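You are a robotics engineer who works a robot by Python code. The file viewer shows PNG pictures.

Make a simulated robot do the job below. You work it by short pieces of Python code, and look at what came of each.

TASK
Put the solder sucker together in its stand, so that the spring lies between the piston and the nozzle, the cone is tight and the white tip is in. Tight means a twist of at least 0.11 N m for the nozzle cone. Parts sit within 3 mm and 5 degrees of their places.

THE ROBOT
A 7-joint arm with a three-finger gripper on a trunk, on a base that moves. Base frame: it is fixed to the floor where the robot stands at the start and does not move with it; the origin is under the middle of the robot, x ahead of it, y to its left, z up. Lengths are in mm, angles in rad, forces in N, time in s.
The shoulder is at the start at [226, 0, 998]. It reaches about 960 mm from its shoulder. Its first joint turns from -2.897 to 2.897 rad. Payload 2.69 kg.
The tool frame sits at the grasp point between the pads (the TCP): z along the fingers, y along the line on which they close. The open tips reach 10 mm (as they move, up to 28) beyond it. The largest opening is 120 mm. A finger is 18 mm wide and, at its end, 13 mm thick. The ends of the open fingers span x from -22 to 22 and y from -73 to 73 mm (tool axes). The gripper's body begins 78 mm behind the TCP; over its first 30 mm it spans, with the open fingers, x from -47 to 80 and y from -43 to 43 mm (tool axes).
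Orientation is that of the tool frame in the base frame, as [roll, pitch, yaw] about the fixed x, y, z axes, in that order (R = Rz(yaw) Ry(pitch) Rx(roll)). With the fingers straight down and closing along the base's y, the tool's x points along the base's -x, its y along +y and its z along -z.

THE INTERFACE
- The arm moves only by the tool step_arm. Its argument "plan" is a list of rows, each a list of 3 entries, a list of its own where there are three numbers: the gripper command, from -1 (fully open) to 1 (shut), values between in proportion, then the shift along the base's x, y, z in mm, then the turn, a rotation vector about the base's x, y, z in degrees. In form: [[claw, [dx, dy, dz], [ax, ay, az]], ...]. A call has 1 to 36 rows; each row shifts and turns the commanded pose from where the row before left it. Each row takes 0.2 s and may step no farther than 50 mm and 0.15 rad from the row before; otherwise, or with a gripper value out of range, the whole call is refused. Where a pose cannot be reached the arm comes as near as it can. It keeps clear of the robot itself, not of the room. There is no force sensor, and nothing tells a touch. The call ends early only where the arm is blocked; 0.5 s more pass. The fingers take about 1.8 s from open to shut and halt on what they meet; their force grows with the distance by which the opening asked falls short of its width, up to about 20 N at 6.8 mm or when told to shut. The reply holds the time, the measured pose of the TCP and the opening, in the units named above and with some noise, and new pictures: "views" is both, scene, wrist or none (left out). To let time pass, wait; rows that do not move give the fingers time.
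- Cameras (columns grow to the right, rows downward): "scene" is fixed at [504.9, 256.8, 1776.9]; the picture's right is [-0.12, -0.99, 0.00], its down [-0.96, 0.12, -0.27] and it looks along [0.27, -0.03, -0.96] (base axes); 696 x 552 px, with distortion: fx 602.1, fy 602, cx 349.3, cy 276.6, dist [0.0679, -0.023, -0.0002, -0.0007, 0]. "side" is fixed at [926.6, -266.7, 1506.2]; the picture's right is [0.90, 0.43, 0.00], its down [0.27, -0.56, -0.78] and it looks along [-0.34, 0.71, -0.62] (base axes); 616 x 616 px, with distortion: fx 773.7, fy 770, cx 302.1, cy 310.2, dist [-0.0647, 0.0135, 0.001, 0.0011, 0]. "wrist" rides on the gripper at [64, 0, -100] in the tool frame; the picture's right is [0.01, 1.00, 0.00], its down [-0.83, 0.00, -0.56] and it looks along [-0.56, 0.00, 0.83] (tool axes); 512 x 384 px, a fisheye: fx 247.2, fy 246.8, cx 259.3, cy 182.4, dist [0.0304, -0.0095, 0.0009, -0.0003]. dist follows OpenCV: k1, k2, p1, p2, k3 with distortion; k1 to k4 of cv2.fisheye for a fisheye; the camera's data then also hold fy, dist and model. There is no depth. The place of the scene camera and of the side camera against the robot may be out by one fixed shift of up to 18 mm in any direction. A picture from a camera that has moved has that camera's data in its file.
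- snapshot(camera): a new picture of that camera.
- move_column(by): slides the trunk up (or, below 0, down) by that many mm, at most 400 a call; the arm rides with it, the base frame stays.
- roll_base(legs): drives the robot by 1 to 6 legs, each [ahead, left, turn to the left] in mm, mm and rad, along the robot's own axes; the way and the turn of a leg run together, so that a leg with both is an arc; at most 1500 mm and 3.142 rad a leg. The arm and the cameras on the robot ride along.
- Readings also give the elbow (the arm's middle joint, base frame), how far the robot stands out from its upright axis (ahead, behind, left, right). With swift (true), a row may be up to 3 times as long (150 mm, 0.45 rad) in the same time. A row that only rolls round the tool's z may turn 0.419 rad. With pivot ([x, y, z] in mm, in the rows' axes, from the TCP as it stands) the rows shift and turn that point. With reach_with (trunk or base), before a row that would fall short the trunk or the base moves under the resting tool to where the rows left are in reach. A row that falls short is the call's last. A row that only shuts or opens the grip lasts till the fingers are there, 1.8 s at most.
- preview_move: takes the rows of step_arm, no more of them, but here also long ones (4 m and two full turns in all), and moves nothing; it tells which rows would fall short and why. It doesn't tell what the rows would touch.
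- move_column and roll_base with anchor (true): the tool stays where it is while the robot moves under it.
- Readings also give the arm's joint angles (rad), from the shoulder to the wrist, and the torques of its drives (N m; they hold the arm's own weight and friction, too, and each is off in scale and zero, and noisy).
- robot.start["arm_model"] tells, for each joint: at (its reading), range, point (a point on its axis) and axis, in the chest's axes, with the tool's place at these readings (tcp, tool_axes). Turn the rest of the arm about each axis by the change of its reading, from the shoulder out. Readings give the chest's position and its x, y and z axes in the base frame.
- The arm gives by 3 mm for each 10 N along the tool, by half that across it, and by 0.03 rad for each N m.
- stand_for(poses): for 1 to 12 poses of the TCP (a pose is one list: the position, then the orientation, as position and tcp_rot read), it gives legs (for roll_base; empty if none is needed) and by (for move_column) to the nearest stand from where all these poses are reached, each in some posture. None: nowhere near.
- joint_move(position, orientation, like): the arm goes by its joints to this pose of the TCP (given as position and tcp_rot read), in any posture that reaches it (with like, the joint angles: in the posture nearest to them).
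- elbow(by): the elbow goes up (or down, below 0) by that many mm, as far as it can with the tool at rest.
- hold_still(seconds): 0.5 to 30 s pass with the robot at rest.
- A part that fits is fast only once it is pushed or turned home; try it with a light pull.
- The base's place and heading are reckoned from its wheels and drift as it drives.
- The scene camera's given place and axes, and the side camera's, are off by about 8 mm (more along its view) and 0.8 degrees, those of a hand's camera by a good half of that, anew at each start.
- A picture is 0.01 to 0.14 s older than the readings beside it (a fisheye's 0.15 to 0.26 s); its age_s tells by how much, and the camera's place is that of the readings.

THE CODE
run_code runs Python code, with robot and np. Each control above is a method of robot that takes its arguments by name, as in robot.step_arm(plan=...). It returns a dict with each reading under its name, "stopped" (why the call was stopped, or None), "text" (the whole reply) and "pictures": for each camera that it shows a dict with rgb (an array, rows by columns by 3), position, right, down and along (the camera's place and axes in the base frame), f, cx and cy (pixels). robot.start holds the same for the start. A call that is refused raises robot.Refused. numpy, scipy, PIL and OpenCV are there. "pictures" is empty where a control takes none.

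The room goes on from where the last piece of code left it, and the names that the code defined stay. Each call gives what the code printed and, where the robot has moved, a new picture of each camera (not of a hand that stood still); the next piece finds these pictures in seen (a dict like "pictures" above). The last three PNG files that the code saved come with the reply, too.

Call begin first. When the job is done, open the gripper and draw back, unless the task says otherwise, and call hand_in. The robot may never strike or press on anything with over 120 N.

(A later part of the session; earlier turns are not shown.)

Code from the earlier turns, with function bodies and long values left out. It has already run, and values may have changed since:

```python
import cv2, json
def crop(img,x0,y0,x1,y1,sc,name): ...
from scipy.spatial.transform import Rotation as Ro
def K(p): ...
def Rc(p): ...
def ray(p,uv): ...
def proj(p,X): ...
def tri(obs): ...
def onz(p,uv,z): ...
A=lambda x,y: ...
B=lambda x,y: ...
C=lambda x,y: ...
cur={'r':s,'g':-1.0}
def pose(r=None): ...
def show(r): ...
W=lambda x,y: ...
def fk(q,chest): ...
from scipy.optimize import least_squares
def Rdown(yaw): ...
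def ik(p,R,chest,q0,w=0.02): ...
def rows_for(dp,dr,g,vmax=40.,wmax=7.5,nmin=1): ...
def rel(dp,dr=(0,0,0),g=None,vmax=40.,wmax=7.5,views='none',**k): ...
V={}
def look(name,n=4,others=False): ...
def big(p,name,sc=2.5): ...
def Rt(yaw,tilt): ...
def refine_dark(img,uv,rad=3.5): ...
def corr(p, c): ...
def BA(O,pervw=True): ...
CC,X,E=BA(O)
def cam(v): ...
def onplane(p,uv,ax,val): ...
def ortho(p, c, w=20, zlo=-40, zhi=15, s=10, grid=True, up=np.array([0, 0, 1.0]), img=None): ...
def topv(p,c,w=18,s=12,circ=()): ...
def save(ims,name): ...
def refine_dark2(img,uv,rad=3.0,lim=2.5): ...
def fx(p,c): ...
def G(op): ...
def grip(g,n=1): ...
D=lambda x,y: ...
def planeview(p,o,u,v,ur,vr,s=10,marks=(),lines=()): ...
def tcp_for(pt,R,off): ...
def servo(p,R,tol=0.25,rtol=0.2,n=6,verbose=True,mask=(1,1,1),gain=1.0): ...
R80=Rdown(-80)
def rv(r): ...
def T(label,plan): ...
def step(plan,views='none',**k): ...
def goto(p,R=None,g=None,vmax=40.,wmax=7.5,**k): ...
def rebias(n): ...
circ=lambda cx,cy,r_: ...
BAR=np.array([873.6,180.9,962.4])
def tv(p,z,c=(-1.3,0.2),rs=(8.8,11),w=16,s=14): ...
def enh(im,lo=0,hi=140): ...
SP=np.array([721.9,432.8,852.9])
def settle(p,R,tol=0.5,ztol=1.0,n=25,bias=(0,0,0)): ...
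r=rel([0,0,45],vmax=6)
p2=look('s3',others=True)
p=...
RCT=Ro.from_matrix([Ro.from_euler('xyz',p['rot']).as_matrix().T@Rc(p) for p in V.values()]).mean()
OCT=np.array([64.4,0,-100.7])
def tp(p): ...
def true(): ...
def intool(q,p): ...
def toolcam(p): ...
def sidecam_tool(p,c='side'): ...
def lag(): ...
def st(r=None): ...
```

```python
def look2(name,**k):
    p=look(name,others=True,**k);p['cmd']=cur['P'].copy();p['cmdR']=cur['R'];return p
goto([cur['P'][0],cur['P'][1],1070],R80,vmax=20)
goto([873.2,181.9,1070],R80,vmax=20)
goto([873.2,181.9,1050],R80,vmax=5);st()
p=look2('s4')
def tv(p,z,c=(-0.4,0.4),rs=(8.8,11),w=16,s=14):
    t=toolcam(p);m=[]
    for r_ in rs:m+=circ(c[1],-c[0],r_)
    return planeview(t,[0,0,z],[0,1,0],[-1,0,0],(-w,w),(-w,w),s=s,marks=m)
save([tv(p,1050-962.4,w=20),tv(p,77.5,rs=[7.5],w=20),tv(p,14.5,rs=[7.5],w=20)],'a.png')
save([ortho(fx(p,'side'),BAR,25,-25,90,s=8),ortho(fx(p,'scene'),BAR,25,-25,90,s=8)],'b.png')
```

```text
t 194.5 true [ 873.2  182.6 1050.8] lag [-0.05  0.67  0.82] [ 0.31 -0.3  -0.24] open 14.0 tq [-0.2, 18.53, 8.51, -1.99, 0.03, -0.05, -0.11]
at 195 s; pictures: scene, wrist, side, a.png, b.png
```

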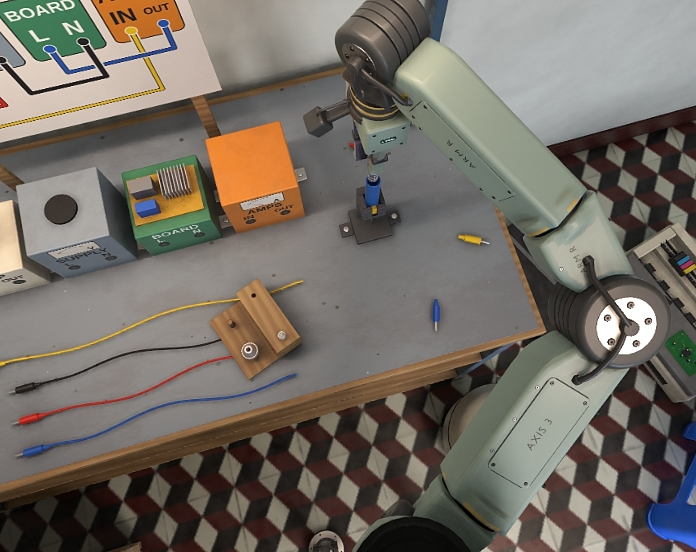

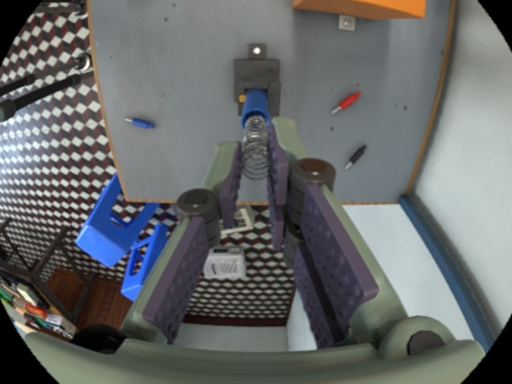

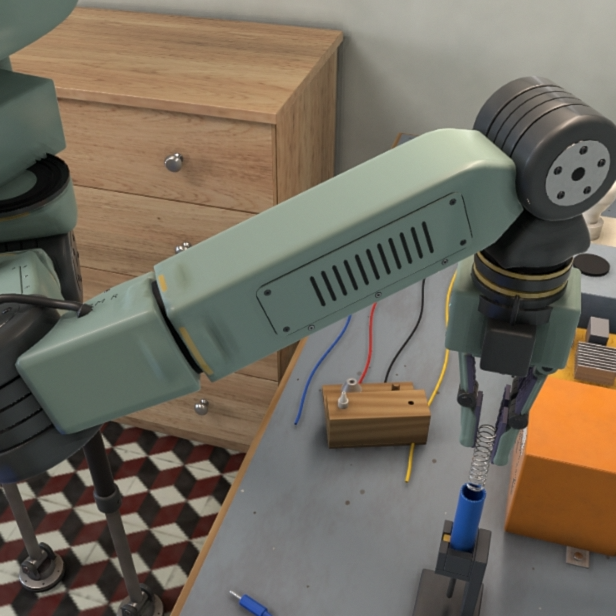

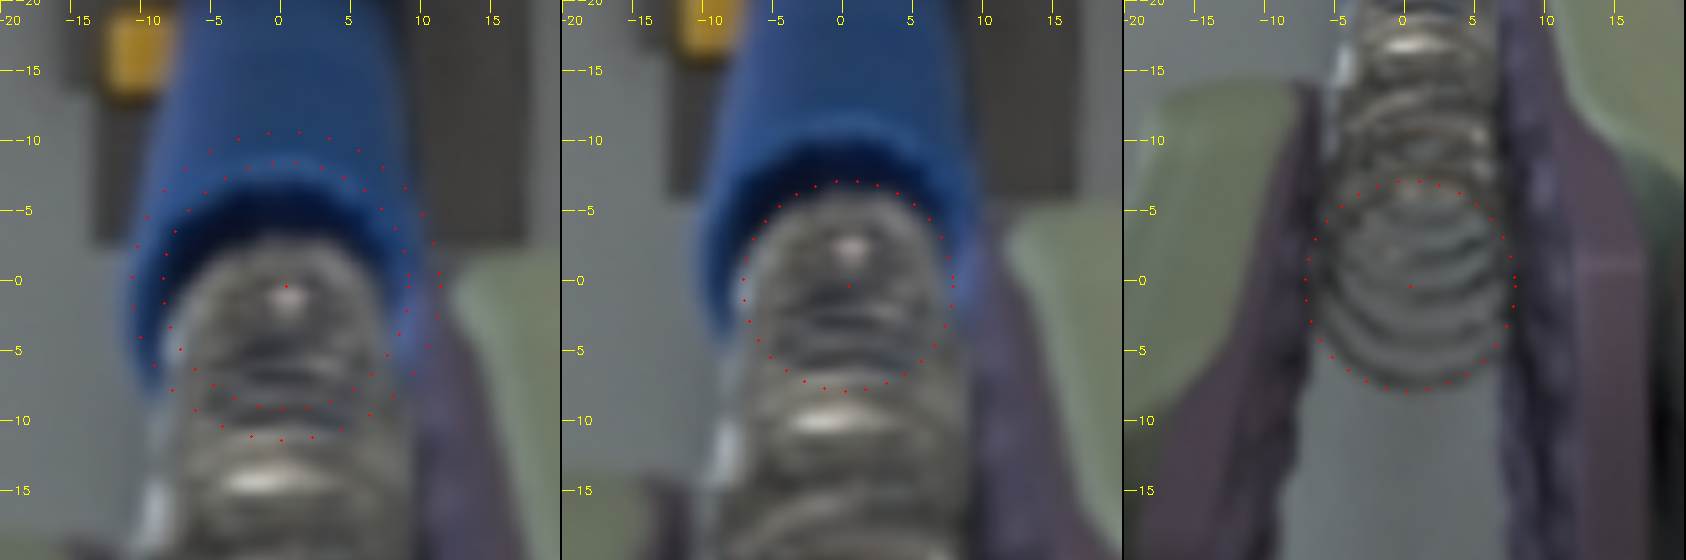

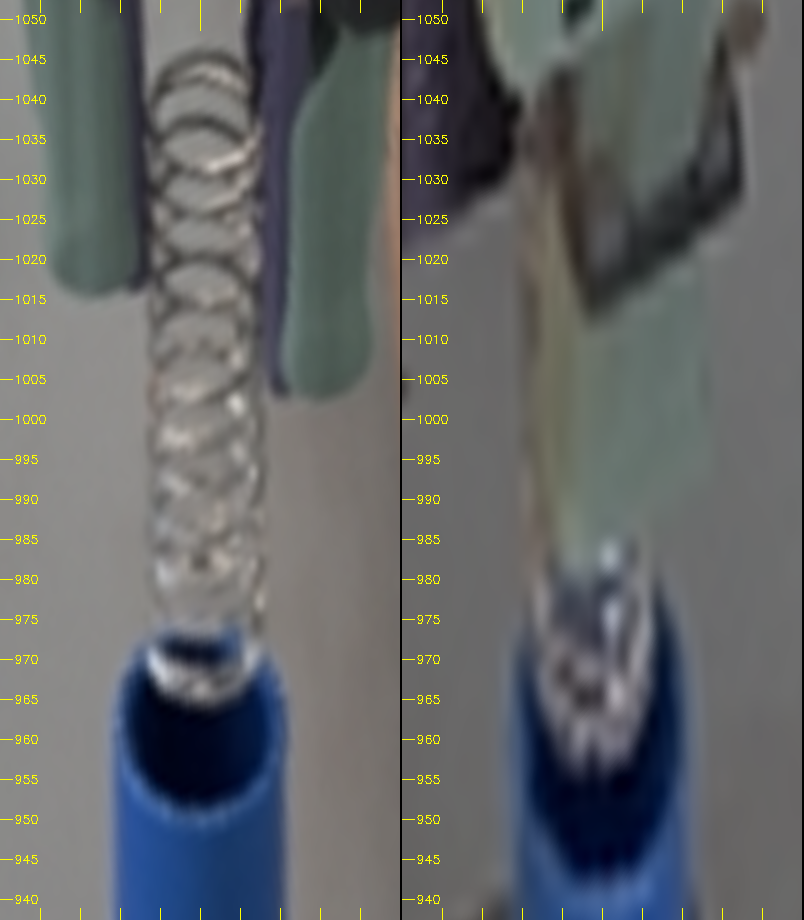

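```python
for z in(1043,1038,1033):
    goto([872.6,181.3,z],R80,vmax=2);st()
p=look2('s5')
save([ortho(fx(p,'side'),BAR,25,-25,90,s=8),ortho(fx(p,'scene'),BAR,25,-25,90,s=8),tv(p,1033-962.4,w=20)],'b.png')
```

```text
t 196.1 true [ 873.3  183.3 1044.2] lag [0.69 2.02 1.18] [ 0.27 -0.4  -0.18] open 14.0 tq [-0.06, 18.71, 8.8, -1.85, 0.01, -0.04, -0.15]
  t 196.9 true [ 872.7  181.6 1038.1] lag [0.09 0.28 0.09] [ 0.24 -0.3  -0.11] open 14.0 tq [-0.18, 18.17, 9.08, -2.49, 0.11, -0.13, -0.15]
  t 197.8 true [ 872.1  182.2 1033.4] lag [-0.47  0.91  0.41] [ 0.15 -0.39 -0.13] open 14.0 tq [-0.76, 18.68, 8.87, -2.67, 0.12, -0.1, -0.17]
at 198 s; pictures: scene, wrist, side, b.png
```

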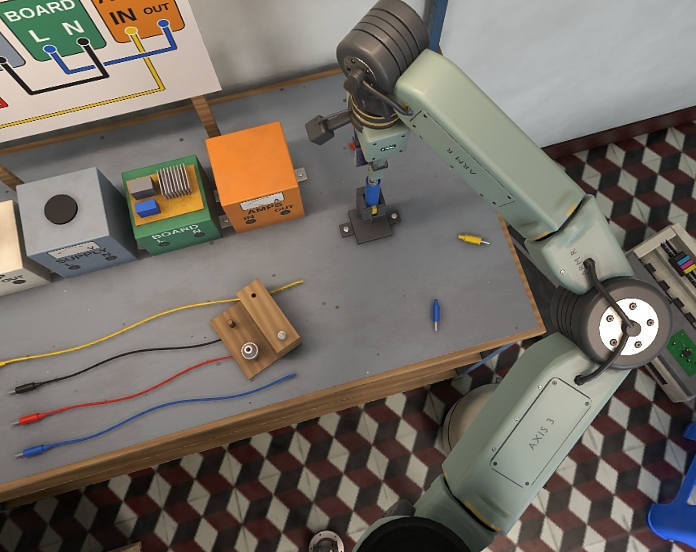

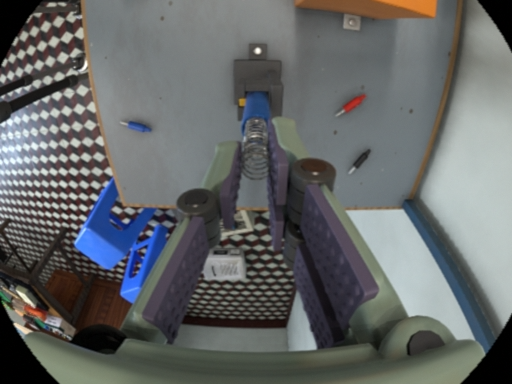

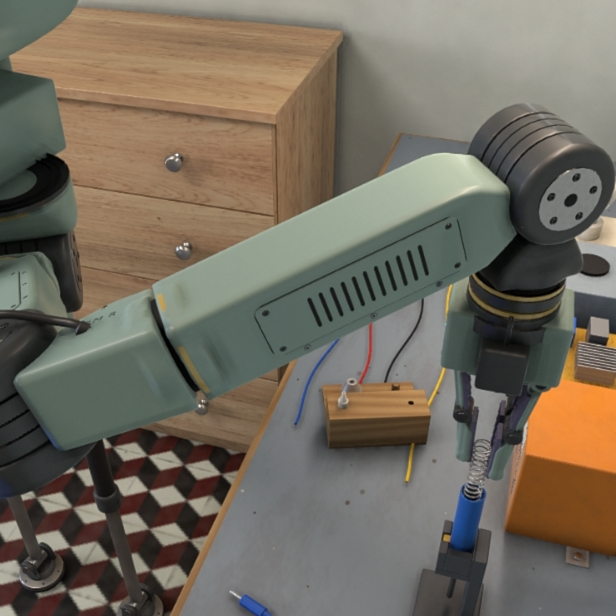

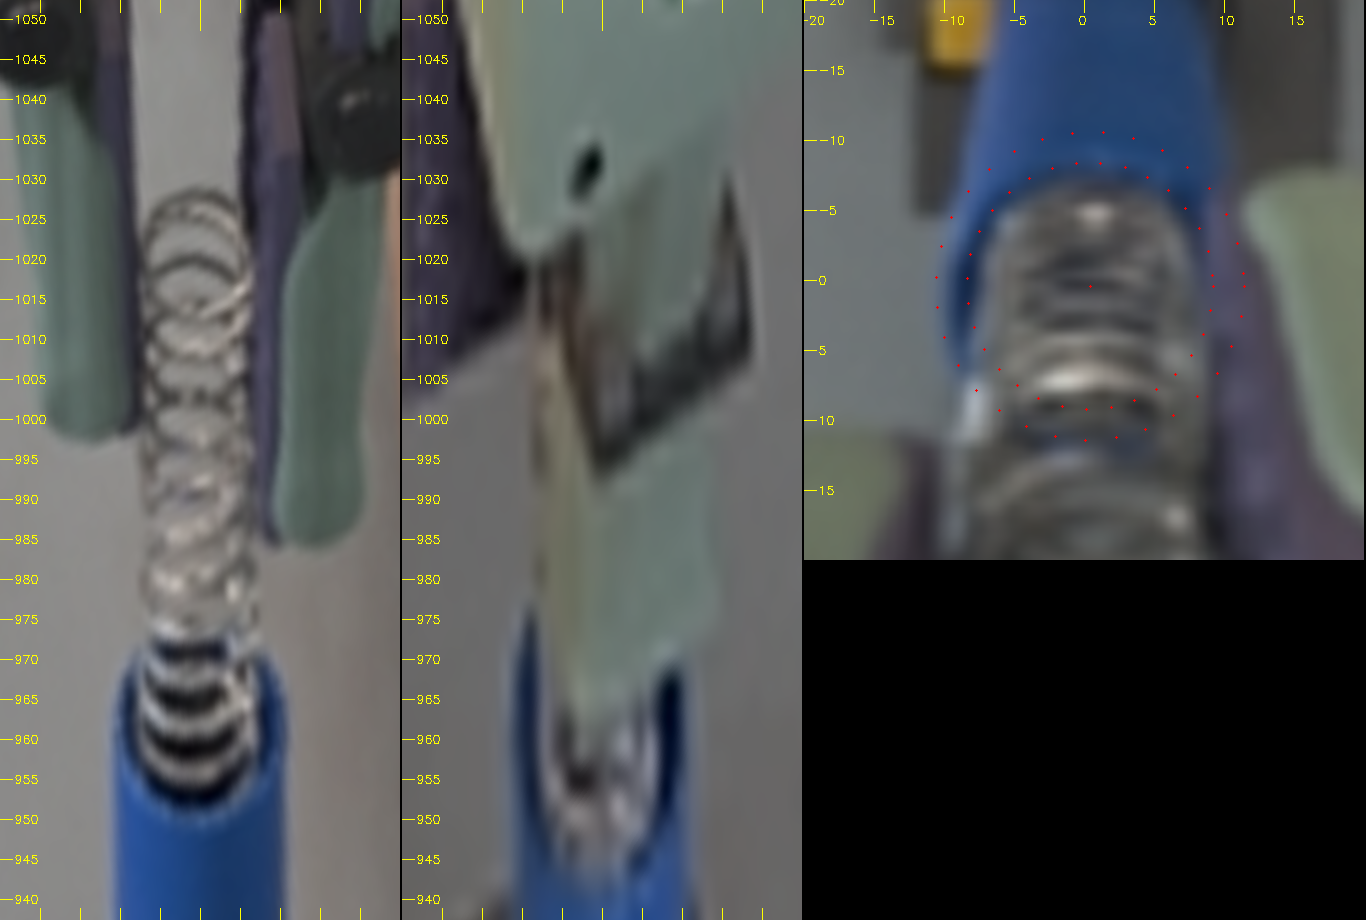

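```python
for z in(1015,1000,993):
    goto([872.9,181.2,z],R80,vmax=4);st()
p=look2('s6')
grip(G(26),3);p2=look2('s7')
rel([0,0,25],vmax=10);p3=look2('s8')
save([ortho(fx(q,'side'),BAR,25,-25,50,s=8) for q in(p,p2,p3)]+[enh(tv(p3,1018-962.4,w=20),0,160)],'b.png')
```

```text
t 199.7 true [ 872.5  182.8 1013.6] lag [-0.36  1.59 -1.43] [ 0.2  -0.46 -0.23] open 14.0 tq [-0.22, 18.27, 9.04, -2.0, 0.09, -0.12, -0.17]
  t 200.9 true [874.  182.3 998.7] lag [ 1.12  1.15 -1.28] [ 0.23 -0.36 -0.19] open 14.0 tq [-0.79, 18.4, 8.98, -2.26, 0.07, -0.04, -0.14]
  t 201.7 true [873.7 184.2 992.4] lag [ 0.79  3.04 -0.64] [ 0.28 -0.35 -0.19] open 14.0 tq [-0.17, 18.03, 9.45, -2.24, -0.02, -0.08, -0.1]
at 205 s; pictures: scene, wrist, side, b.png
```

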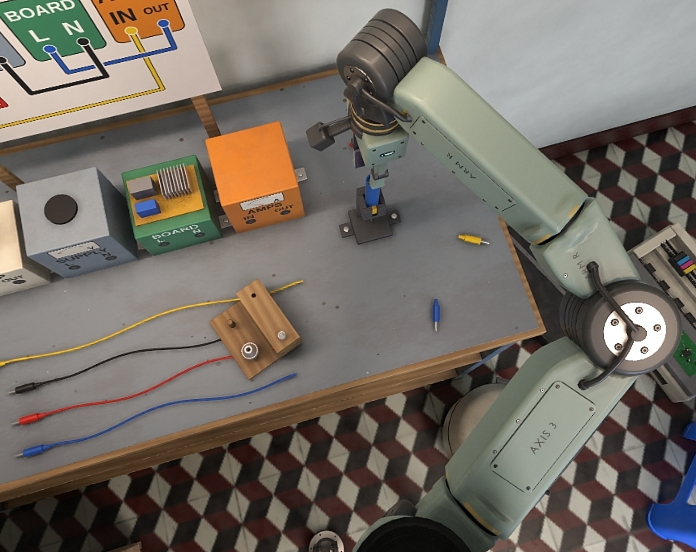

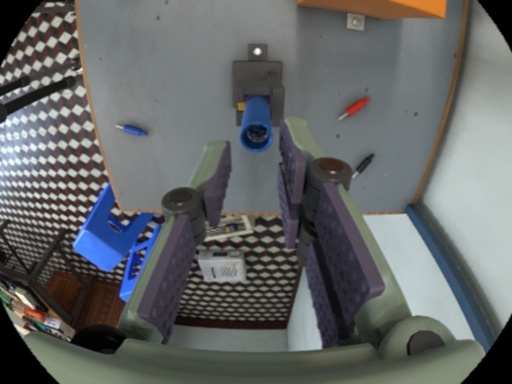

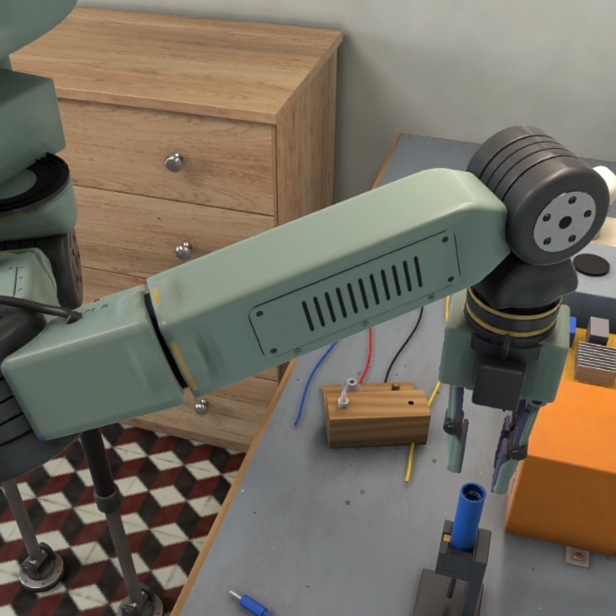

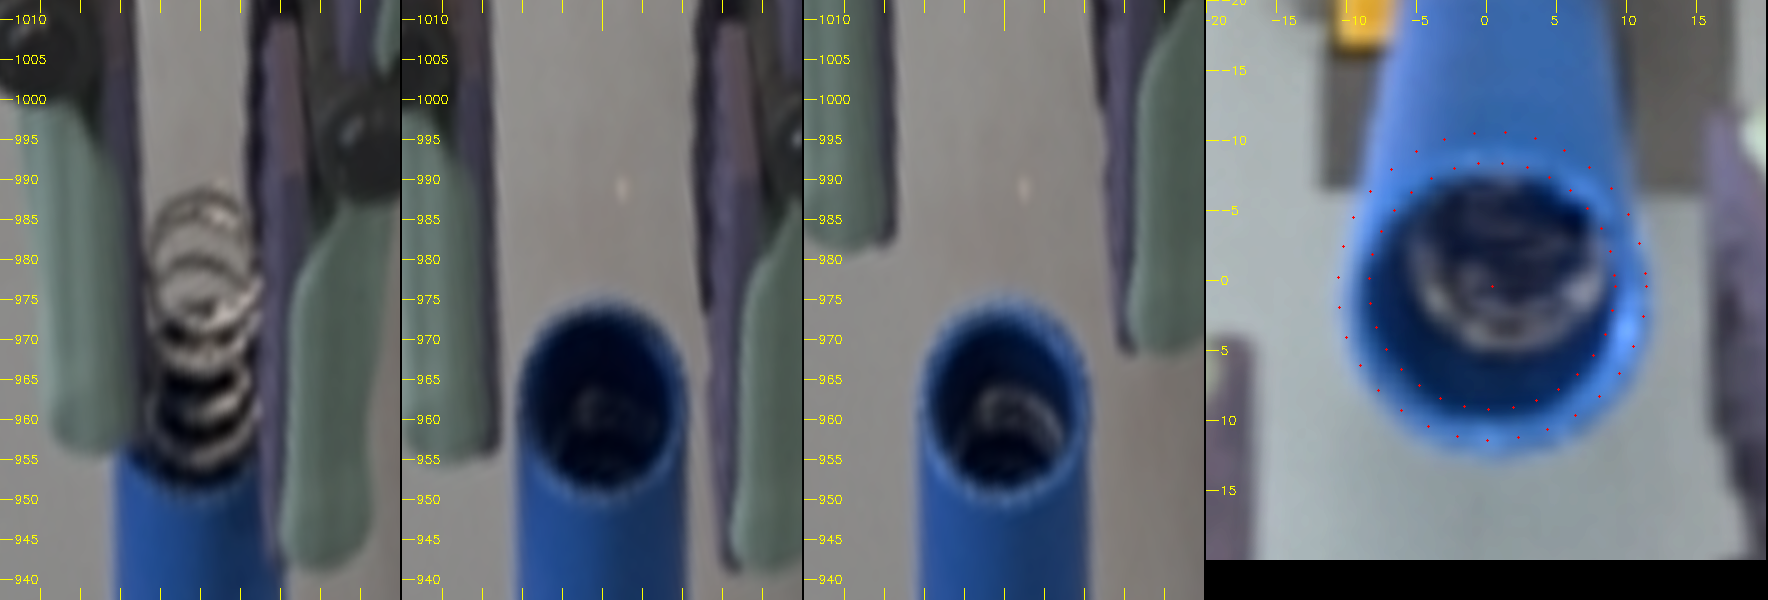

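```python
CN=X['cone'].copy()
def wv(p,z,c,w=60,s=5): return planeview(p,[c[0],c[1],z],[0,-1,0],[-1,0,0],(-w,w),(-w,w),s=s,marks=circ(0,0,13.2))
print('step top corners',tri([(cam('r3'),W(447,240)),(cam('r4'),W(521,373)),(cam('r6'),W(539,168)),(cam('r5'),W(692,416))]),tri([(cam('r3'),W(802,297)),(cam('r4'),W(757,108)),(cam('r6'),W(724,390)),(cam('r5'),W(569,96))]))
print('plate corners',tri([(cam('r3'),W(501,54)),(cam('r4'),W(422,238)),(cam('r1'),W(723,17)),(cam('r5'),W(555,404))]),tri([(cam('r3'),W(816,112)),(cam('r1'),W(849,286)),(cam('r6'),W(857,259)),(cam('r5'),W(434,157))]))
save([ortho(cam(k),CN,22,-65,15,s=8) for k in('r6','s0','s1','s3')],'a.png')
save([wv(cam('r3'),789,CN),wv(cam('r4'),789,CN),wv(cam('r1'),804,CN)],'b.png')
```

```text
step top corners (array([658.8, 358.2, 832.7]), [0.5, 0.4, 0.7, 0.9]) (array([762.2, 416.6, 832.5]), [0.4, 0.3, 0.3, 0.5])
plate corners (array([628.9, 412.3, 787. ]), [0.7, 0.0, 1.2, 1.8]) (array([731.9, 470.7, 787.7]), [0.3, 0.3, 0.3, 0.4])
at 205 s; pictures: a.png, b.png
```

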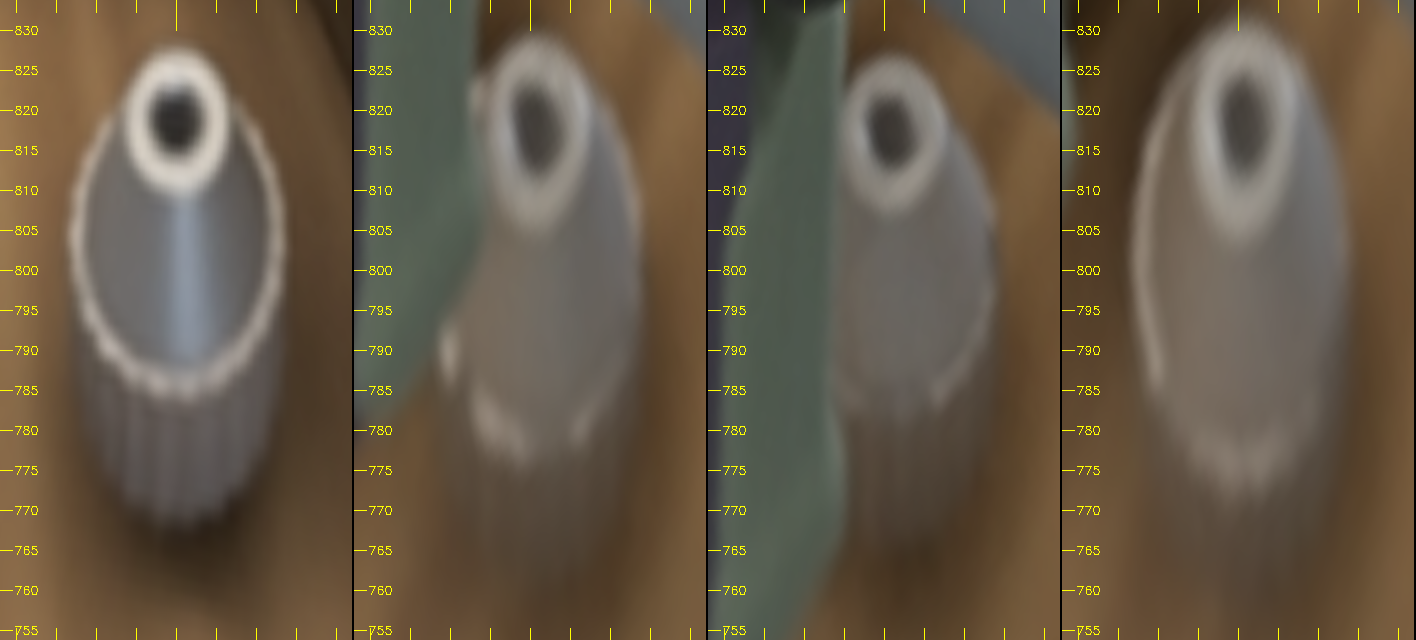

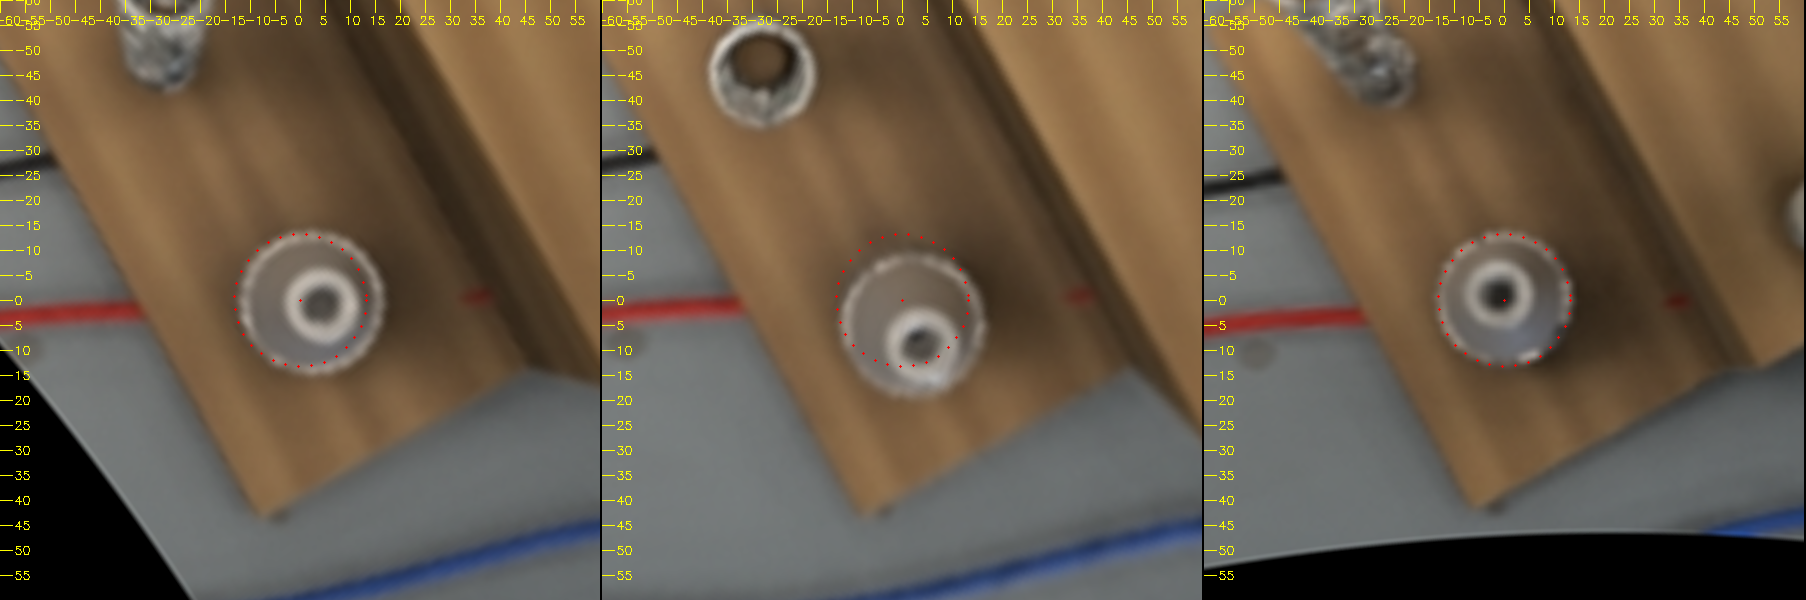

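```python
from scipy.ndimage import map_coordinates, gaussian_filter1d
def ringfit(t,z,c0,r0,sign=1,chan=lambda a:a[...,2],dr=2.0,angs=np.arange(0,360,5)):
    im=chan(t['rgb'].astype(float));c=np.array(c0,float);r_=r0
    for it in range(3):
        pts=[]
        for a in np.radians(angs):
            rr=np.arange(r_-dr,r_+dr,0.05);P=np.stack([c[0]+rr*np.cos(a),c[1]+rr*np.sin(a),0*rr+z],1);uv=proj(t,P)
            v=map_coordinates(im,[uv[:,1],uv[:,0]],order=3,mode='nearest');d=sign*gaussian_filter1d(v,4,order=1);i=d.argmax()
            if 2<i<len(rr)-3: pts.append(np.r_[P[i,:2],d[i]])
        pts=np.array(pts);w=np.minimum(1,pts[:,2]/np.median(pts[:,2]))
        o=least_squares(lambda x:w*(np.hypot(pts[:,0]-x[0],pts[:,1]-x[1])-x[2]),np.r_[c,r_],loss='cauchy',f_scale=.15);c=o.x[:2];r_=o.x[2];dr=max(1.0,dr*.6)
    return c,r_,np.median(np.abs(o.fun))
TILT=Ro.from_rotvec([-0.22,0.35,0],degrees=True)
def Rb(yaw): return TILT*Rdown(yaw)
def spin(yaw0,yaw1,dz=0,w=20.,g=None,pivot=None):
    n=int(np.ceil(abs(yaw1-yaw0)/w));ax=cur['R'].apply([0,0,-1]);g=cur['g'] if g is None else g
    return step([[g,[0,0,dz/n],(ax*(yaw1-yaw0)/n).tolist()]]*n)
grip(G(50))
goto([873.2,180.5,1003],Rb(-80),vmax=8)
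res={};y0=-80;ims=[]
for y in(0,-90,-180,-270):
    spin(y0,y);y0=y;p=look2('ax%d'%y);st();print(cur['r']['joint angles'])
    c,r_,e=ringfit(toolcam(p),1003-962.4,(-.4,.4),8.9);res[y]=c;print(y,c.round(2),round(r_,2),round(e,2))
    ims.append(enh(tv(p,1003-962.4,c=c,rs=[r_],w=15),0,180))
save(ims,'a.png')
Aa=np.vstack([np.hstack([np.eye(2),Rdown(y).as_matrix().T[:2,:2]]) for y in res]);bb=np.concatenate(list(res.values()))
sol=np.linalg.lstsq(Aa,bb,rcond=None)[0];print('turn axis in tool',sol[:2].round(2),'barrel minus axis (base)',sol[2:].round(2),(Aa@sol-bb).round(2))
spin(-270,-80)
```

```text
t 208.6 true [ 872.8  181.  1002.6] lag [-0.44  0.46 -0.44] [ 0.17 -0.04 -0.05] open 49.5 tq [-0.49, 19.04, 9.0, -2.05, 0.09, -0.03, -0.05]
[0.911, 1.869, -1.299, 1.593, -1.253, 1.829, -2.372]
0 [-0.5  -0.13] 8.92 0.13
  t 210.6 true [ 873.5  181.1 1002.1] lag [ 0.26  0.55 -0.9 ] [ 0.31 -0.24 -0.12] open 49.5 tq [-0.2, 17.75, 8.74, -3.08, 0.02, -0.01, -0.17]
[0.941, 1.983, -1.405, 1.597, -1.148, 1.714, -0.843]
-90 [-0.77  0.63] 8.78 0.1
  t 212.6 true [ 872.7  181.7 1004.4] lag [-0.49  1.24  1.35] [-0.35 -0.13 -0.04] open 49.5 tq [-0.6, 17.75, 8.79, -3.69, 0.05, 0.06, -0.2]
[0.941, 2.016, -1.433, 1.593, -1.122, 1.693, 0.714]
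-180 [1.02 0.53] 8.69 0.1
  t 214.6 true [ 873.9  182.8 1003. ] lag [0.73 2.33 0.04] [-0.1   0.09  0.09] open 49.5 tq [-0.55, 18.81, 9.14, -3.81, 0.12, 0.06, -0.21]
[0.934, 1.972, -1.396, 1.593, -1.161, 1.731, 2.299]
-270 [-0.07 -0.34] 8.97 0.26
turn axis in tool [-0.08  0.17] barrel minus axis (base) [ 0.62 -0.34] [-0.2  -0.04  0.35  0.16 -0.48 -0.02  0.33 -0.11]
at 217 s; pictures: scene, wrist, side, a.png
```

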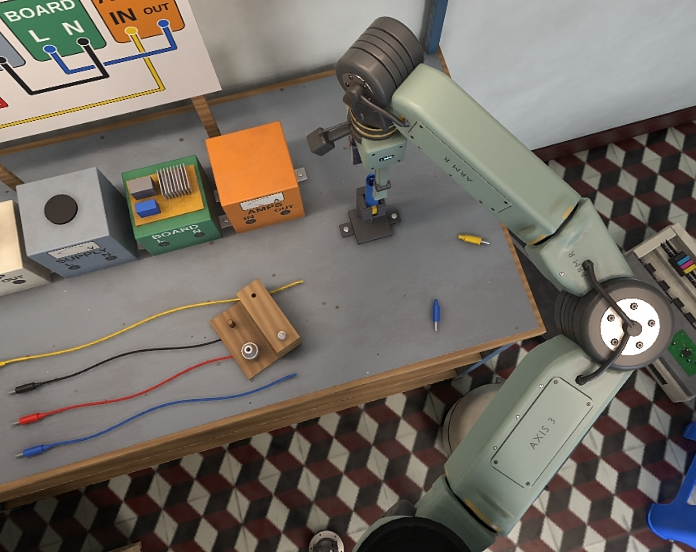

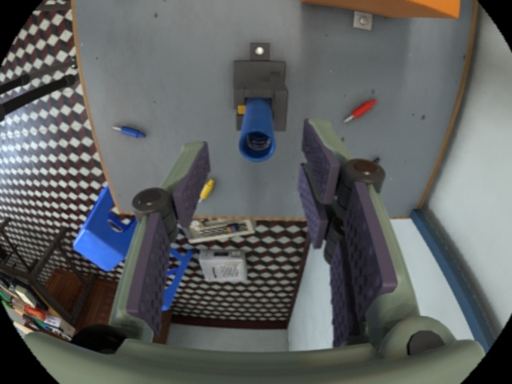

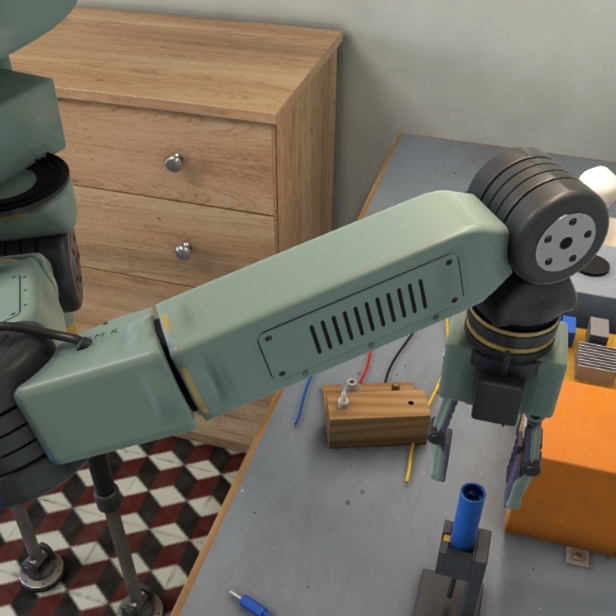

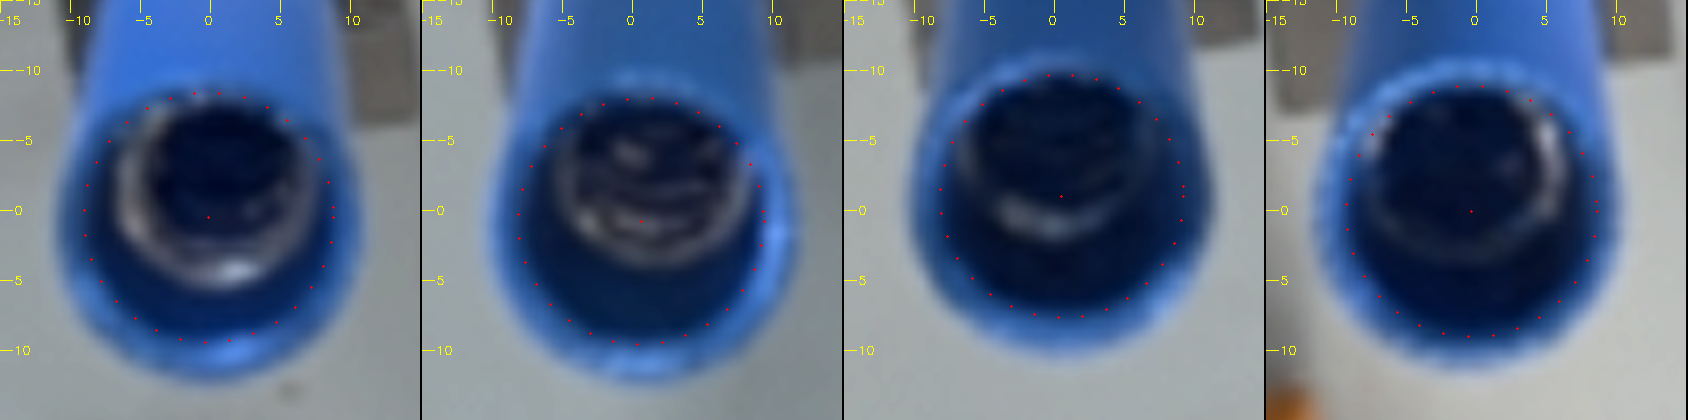

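```python
AXB=np.array([873.8,180.2])
TR=Ro.from_rotvec([-0.15,0.05,0],degrees=True)
def Rr_(yaw): return TR*Rdown(yaw)
grip(G(44))
goto([873,180,1015],cur['R'],vmax=15)
goto([672.7,405.3,1000],Rr_(-60.5),vmax=30)
goto([672.7,405.3,875],Rr_(-60.5),vmax=15);st()
p=look2('c0')
gray=lambda a:a.mean(-1)
c,r_,e=ringfit(toolcam(p),875-818.8,(0,0),3.6,chan=gray,dr=1.5);print(c,r_,e)
save([tv(p,875-818.8,c=c,rs=[r_],w=20),tv(p,875-803.7,c=(0,0),rs=[13.2],w=20),tv(p,875-832.6,c=(0,0),rs=[25],w=50,s=6)],'a.png')
```

```text
t 223.0 true [672.4 406.4 874.5] lag [-0.31  1.14 -0.51] [ 0.28 -0.07 -0.06] open 43.4 tq [-0.5, 13.88, 8.3, -1.85, -0.02, -0.15, -0.05]
[ 0.07201268 -1.60273274] 3.3706915911046873 0.126339073260046
at 223 s; pictures: scene, wrist, side, a.png
```

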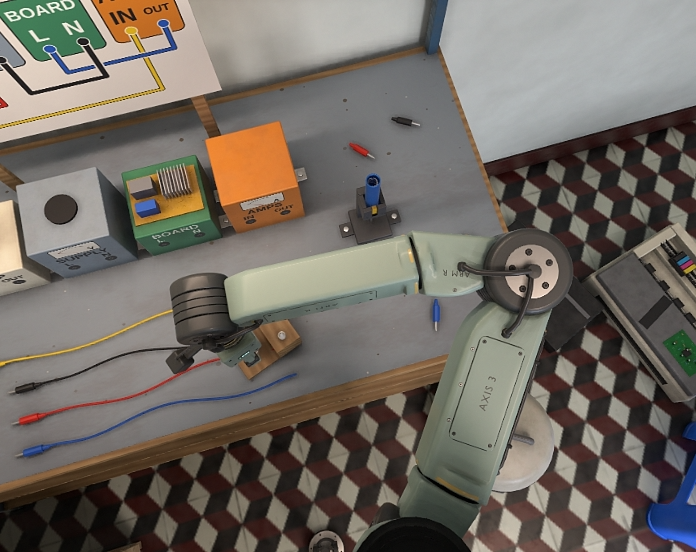

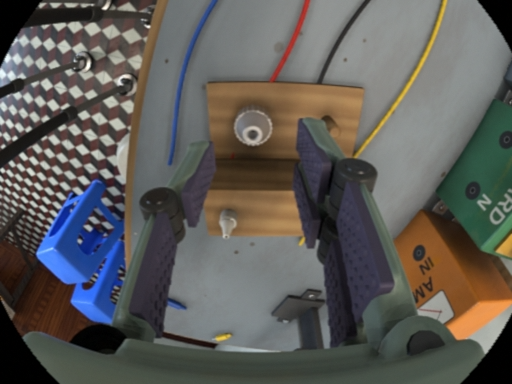

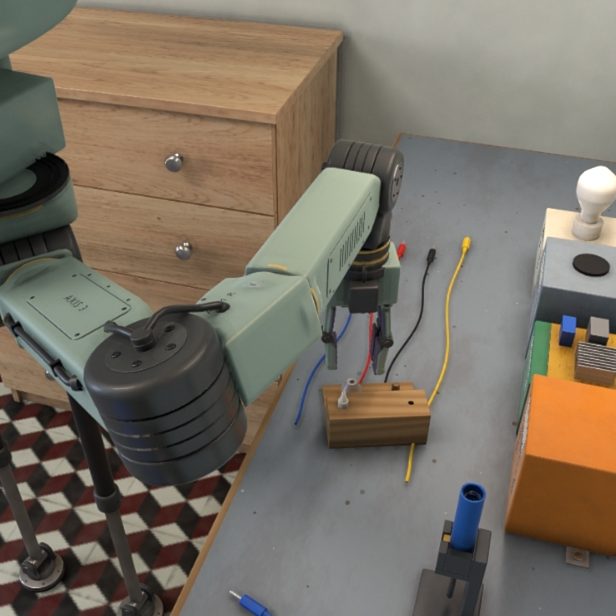

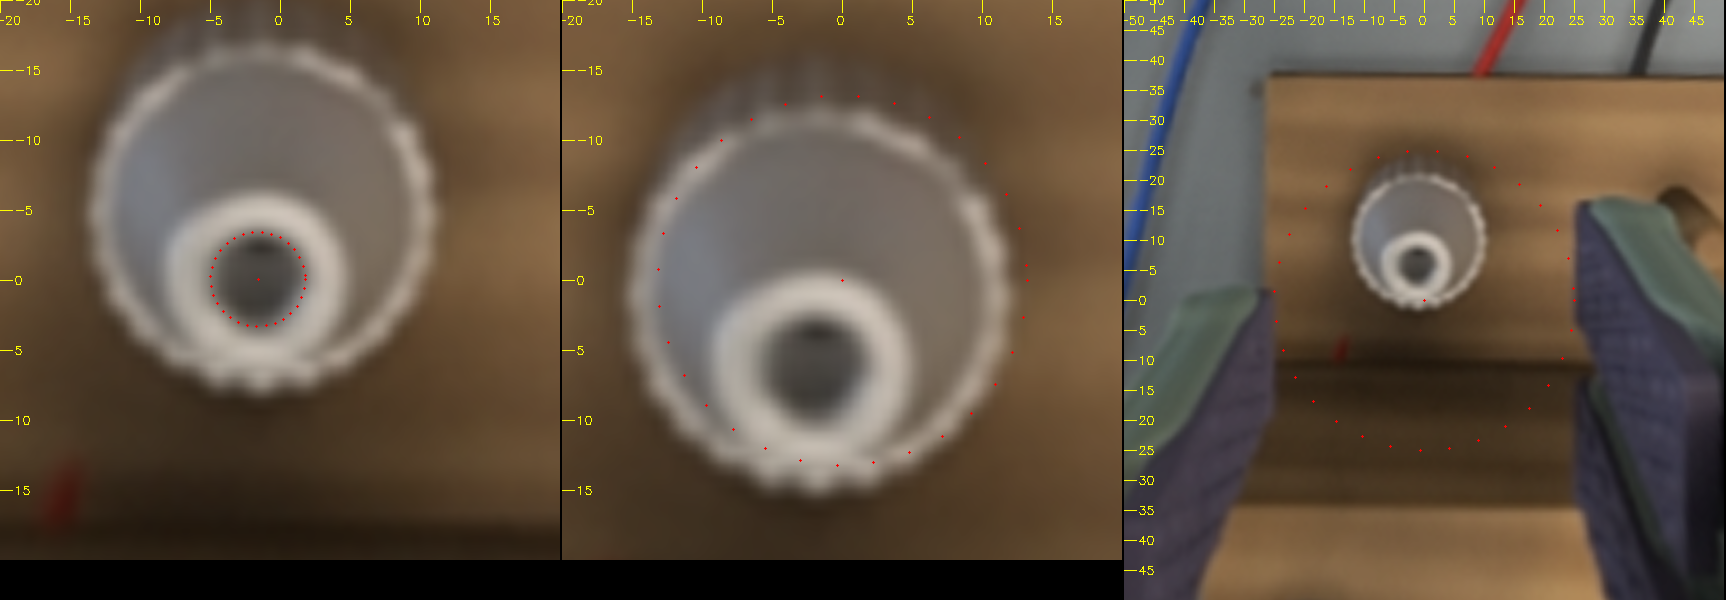

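```python
d=cur['R'].apply([-0.3,-1.9,0]);d[2]=0
goto(np.r_[(cur['P']+d)[:2],840],cur['R'],vmax=6);st()
p=look2('c1')
ims=[tv(p,840-818.8,c=(-.3,.3),rs=[3.4,6.3],w=20),tv(p,840-803.7,c=(-.3,.3),rs=[13.3],w=20)]
goto(np.r_[cur['P'][:2],818.5],cur['R'],vmax=4);st()
p=look2('c2')
ims+=[tv(p,818.5-818.8,c=(-.3,.3),rs=[3.4,6.3],w=18),tv(p,818.5-803.7,c=(-.3,.3),rs=[13.3],w=18)]
save(ims,'a.png')
```

```text
t 225.0 true [670.4 405.1 839.5] lag [-0.83  0.98 -0.5 ] [ 0.24 -0.22 -0.04] open 43.4 tq [-0.18, 13.65, 8.66, -1.69, 0.02, -0.08, -0.17]
  t 227.2 true [672.  404.5 818.9] lag [0.76 0.44 0.39] [ 0.25 -0.21 -0.14] open 43.4 tq [-0.21, 13.92, 8.22, -0.76, -0.05, -0.05, -0.07]
at 228 s; pictures: scene, wrist, side
```

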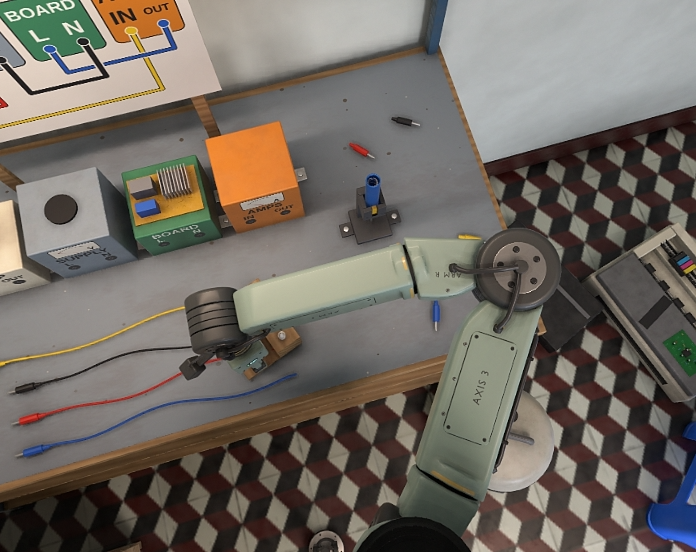

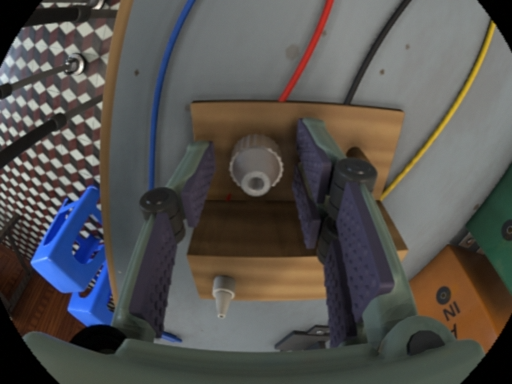

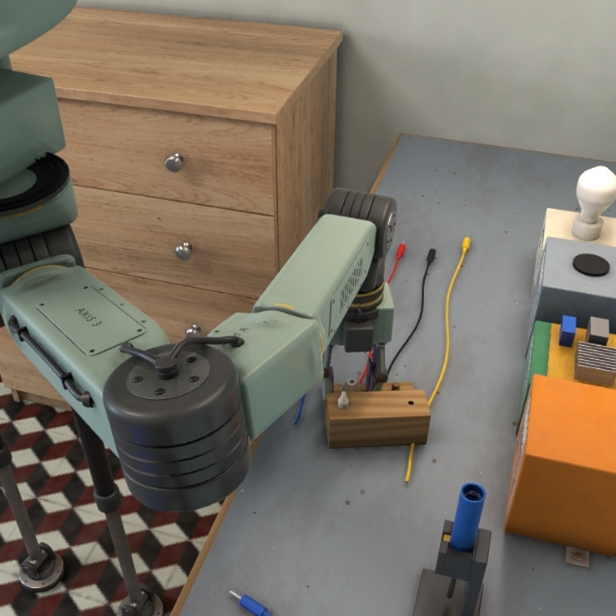

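```python
save(ims,'c2a.png')
save([ortho(cam('c2'),X['tip'],16,-35,10,s=14),ortho(cam('c1'),X['tip'],16,-35,10,s=14),ortho(cam('c2'),CN,20,-55,15,s=10)],'c2b.png')
```

```text
at 228 s; pictures: c2b.png
```

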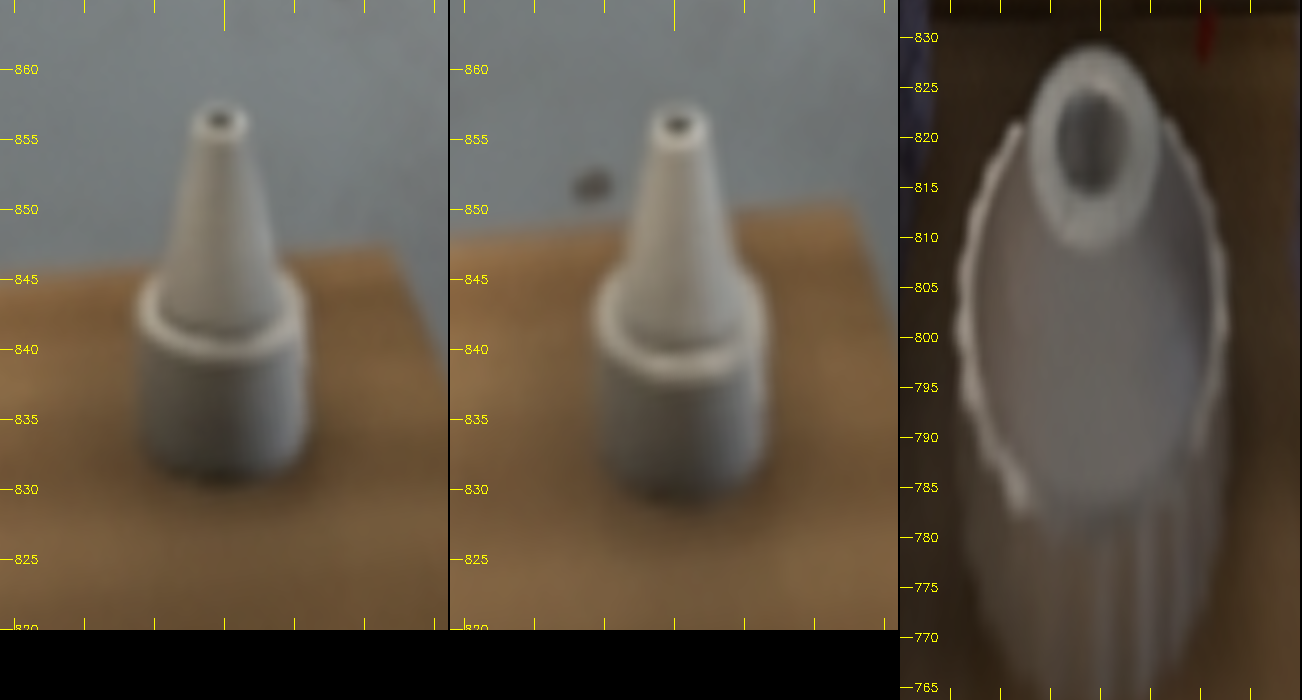

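```python
save(ims[:2],'c2a.png');save(ims[2:],'c2c.png')
```

```text
at 228 s; pictures: c2a.png, c2c.png
```

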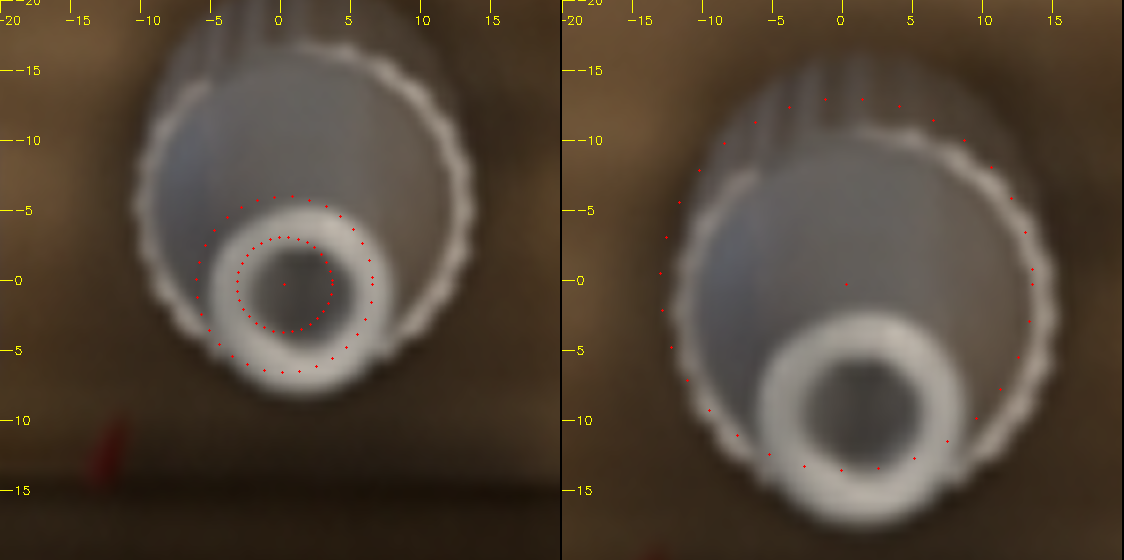

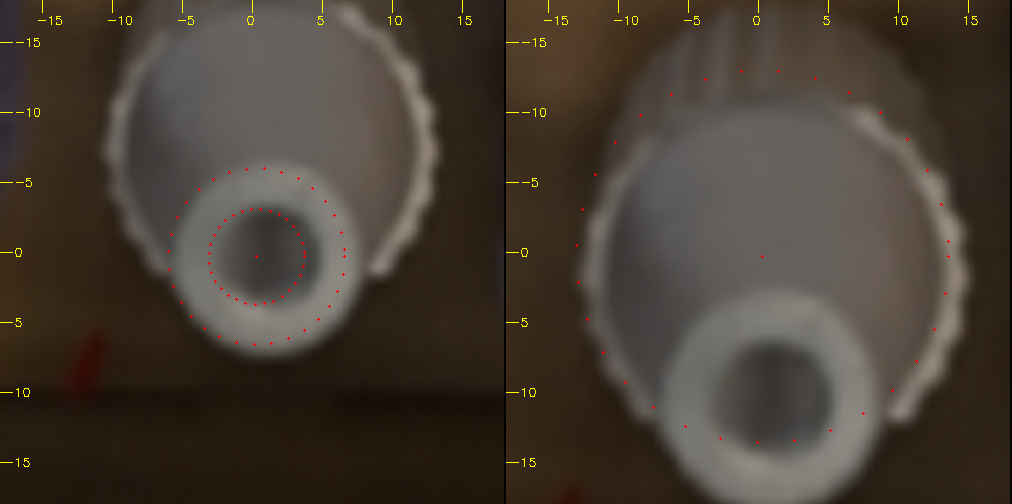

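```python
r=grip(G(30),2);st()
r=grip(G(17),3);st()
p=look2('c3')
rel([0,0,12],vmax=3);st()
rel([0,0,70],vmax=8);st()
p2=look2('c4')
save([tv(q,-0.3,c=(-.3,.3),rs=[3.4,6.5],w=24,s=12) for q in(p,p2)],'a.png')
save([planeview(sidecam_tool(p2),[0,0,0],[0,1,0],[0,0,1],(-30,30),(-20,70),s=8),planeview(toolcam(p2),[-.3,0,0],[0,1,0],[0,0,1],(-25,25),(-20,80),s=8)],'b.png')
```

```text
t 228.4 true [672.  404.7 818.6] lag [0.8  0.55 0.1 ] [ 0.25 -0.23 -0.14] open 29.8 tq [-0.58, 13.74, 8.31, -1.26, 0.02, -0.03, -0.11]
  t 229.6 true [672.  404.7 818.6] lag [0.79 0.55 0.1 ] [ 0.25 -0.23 -0.14] open 25.2 tq [-0.39, 13.92, 8.34, -1.31, 0.0, 0.0, -0.12]
  t 231.2 true [671.8 405.5 830.9] lag [0.65 1.43 0.42] [ 0.23 -0.23 -0.08] open 25.2 tq [-0.99, 14.05, 8.13, -1.62, 0.14, 0.05, -0.08]
  t 233.6 true [671.  405.  900.3] lag [-0.16  0.91 -0.23] [ 0.18 -0.05  0.02] open 25.2 tq [0.51, 14.33, 8.39, -2.35, 0.13, -0.11, -0.07]
at 234 s; pictures: scene, wrist, side, a.png, b.png
```

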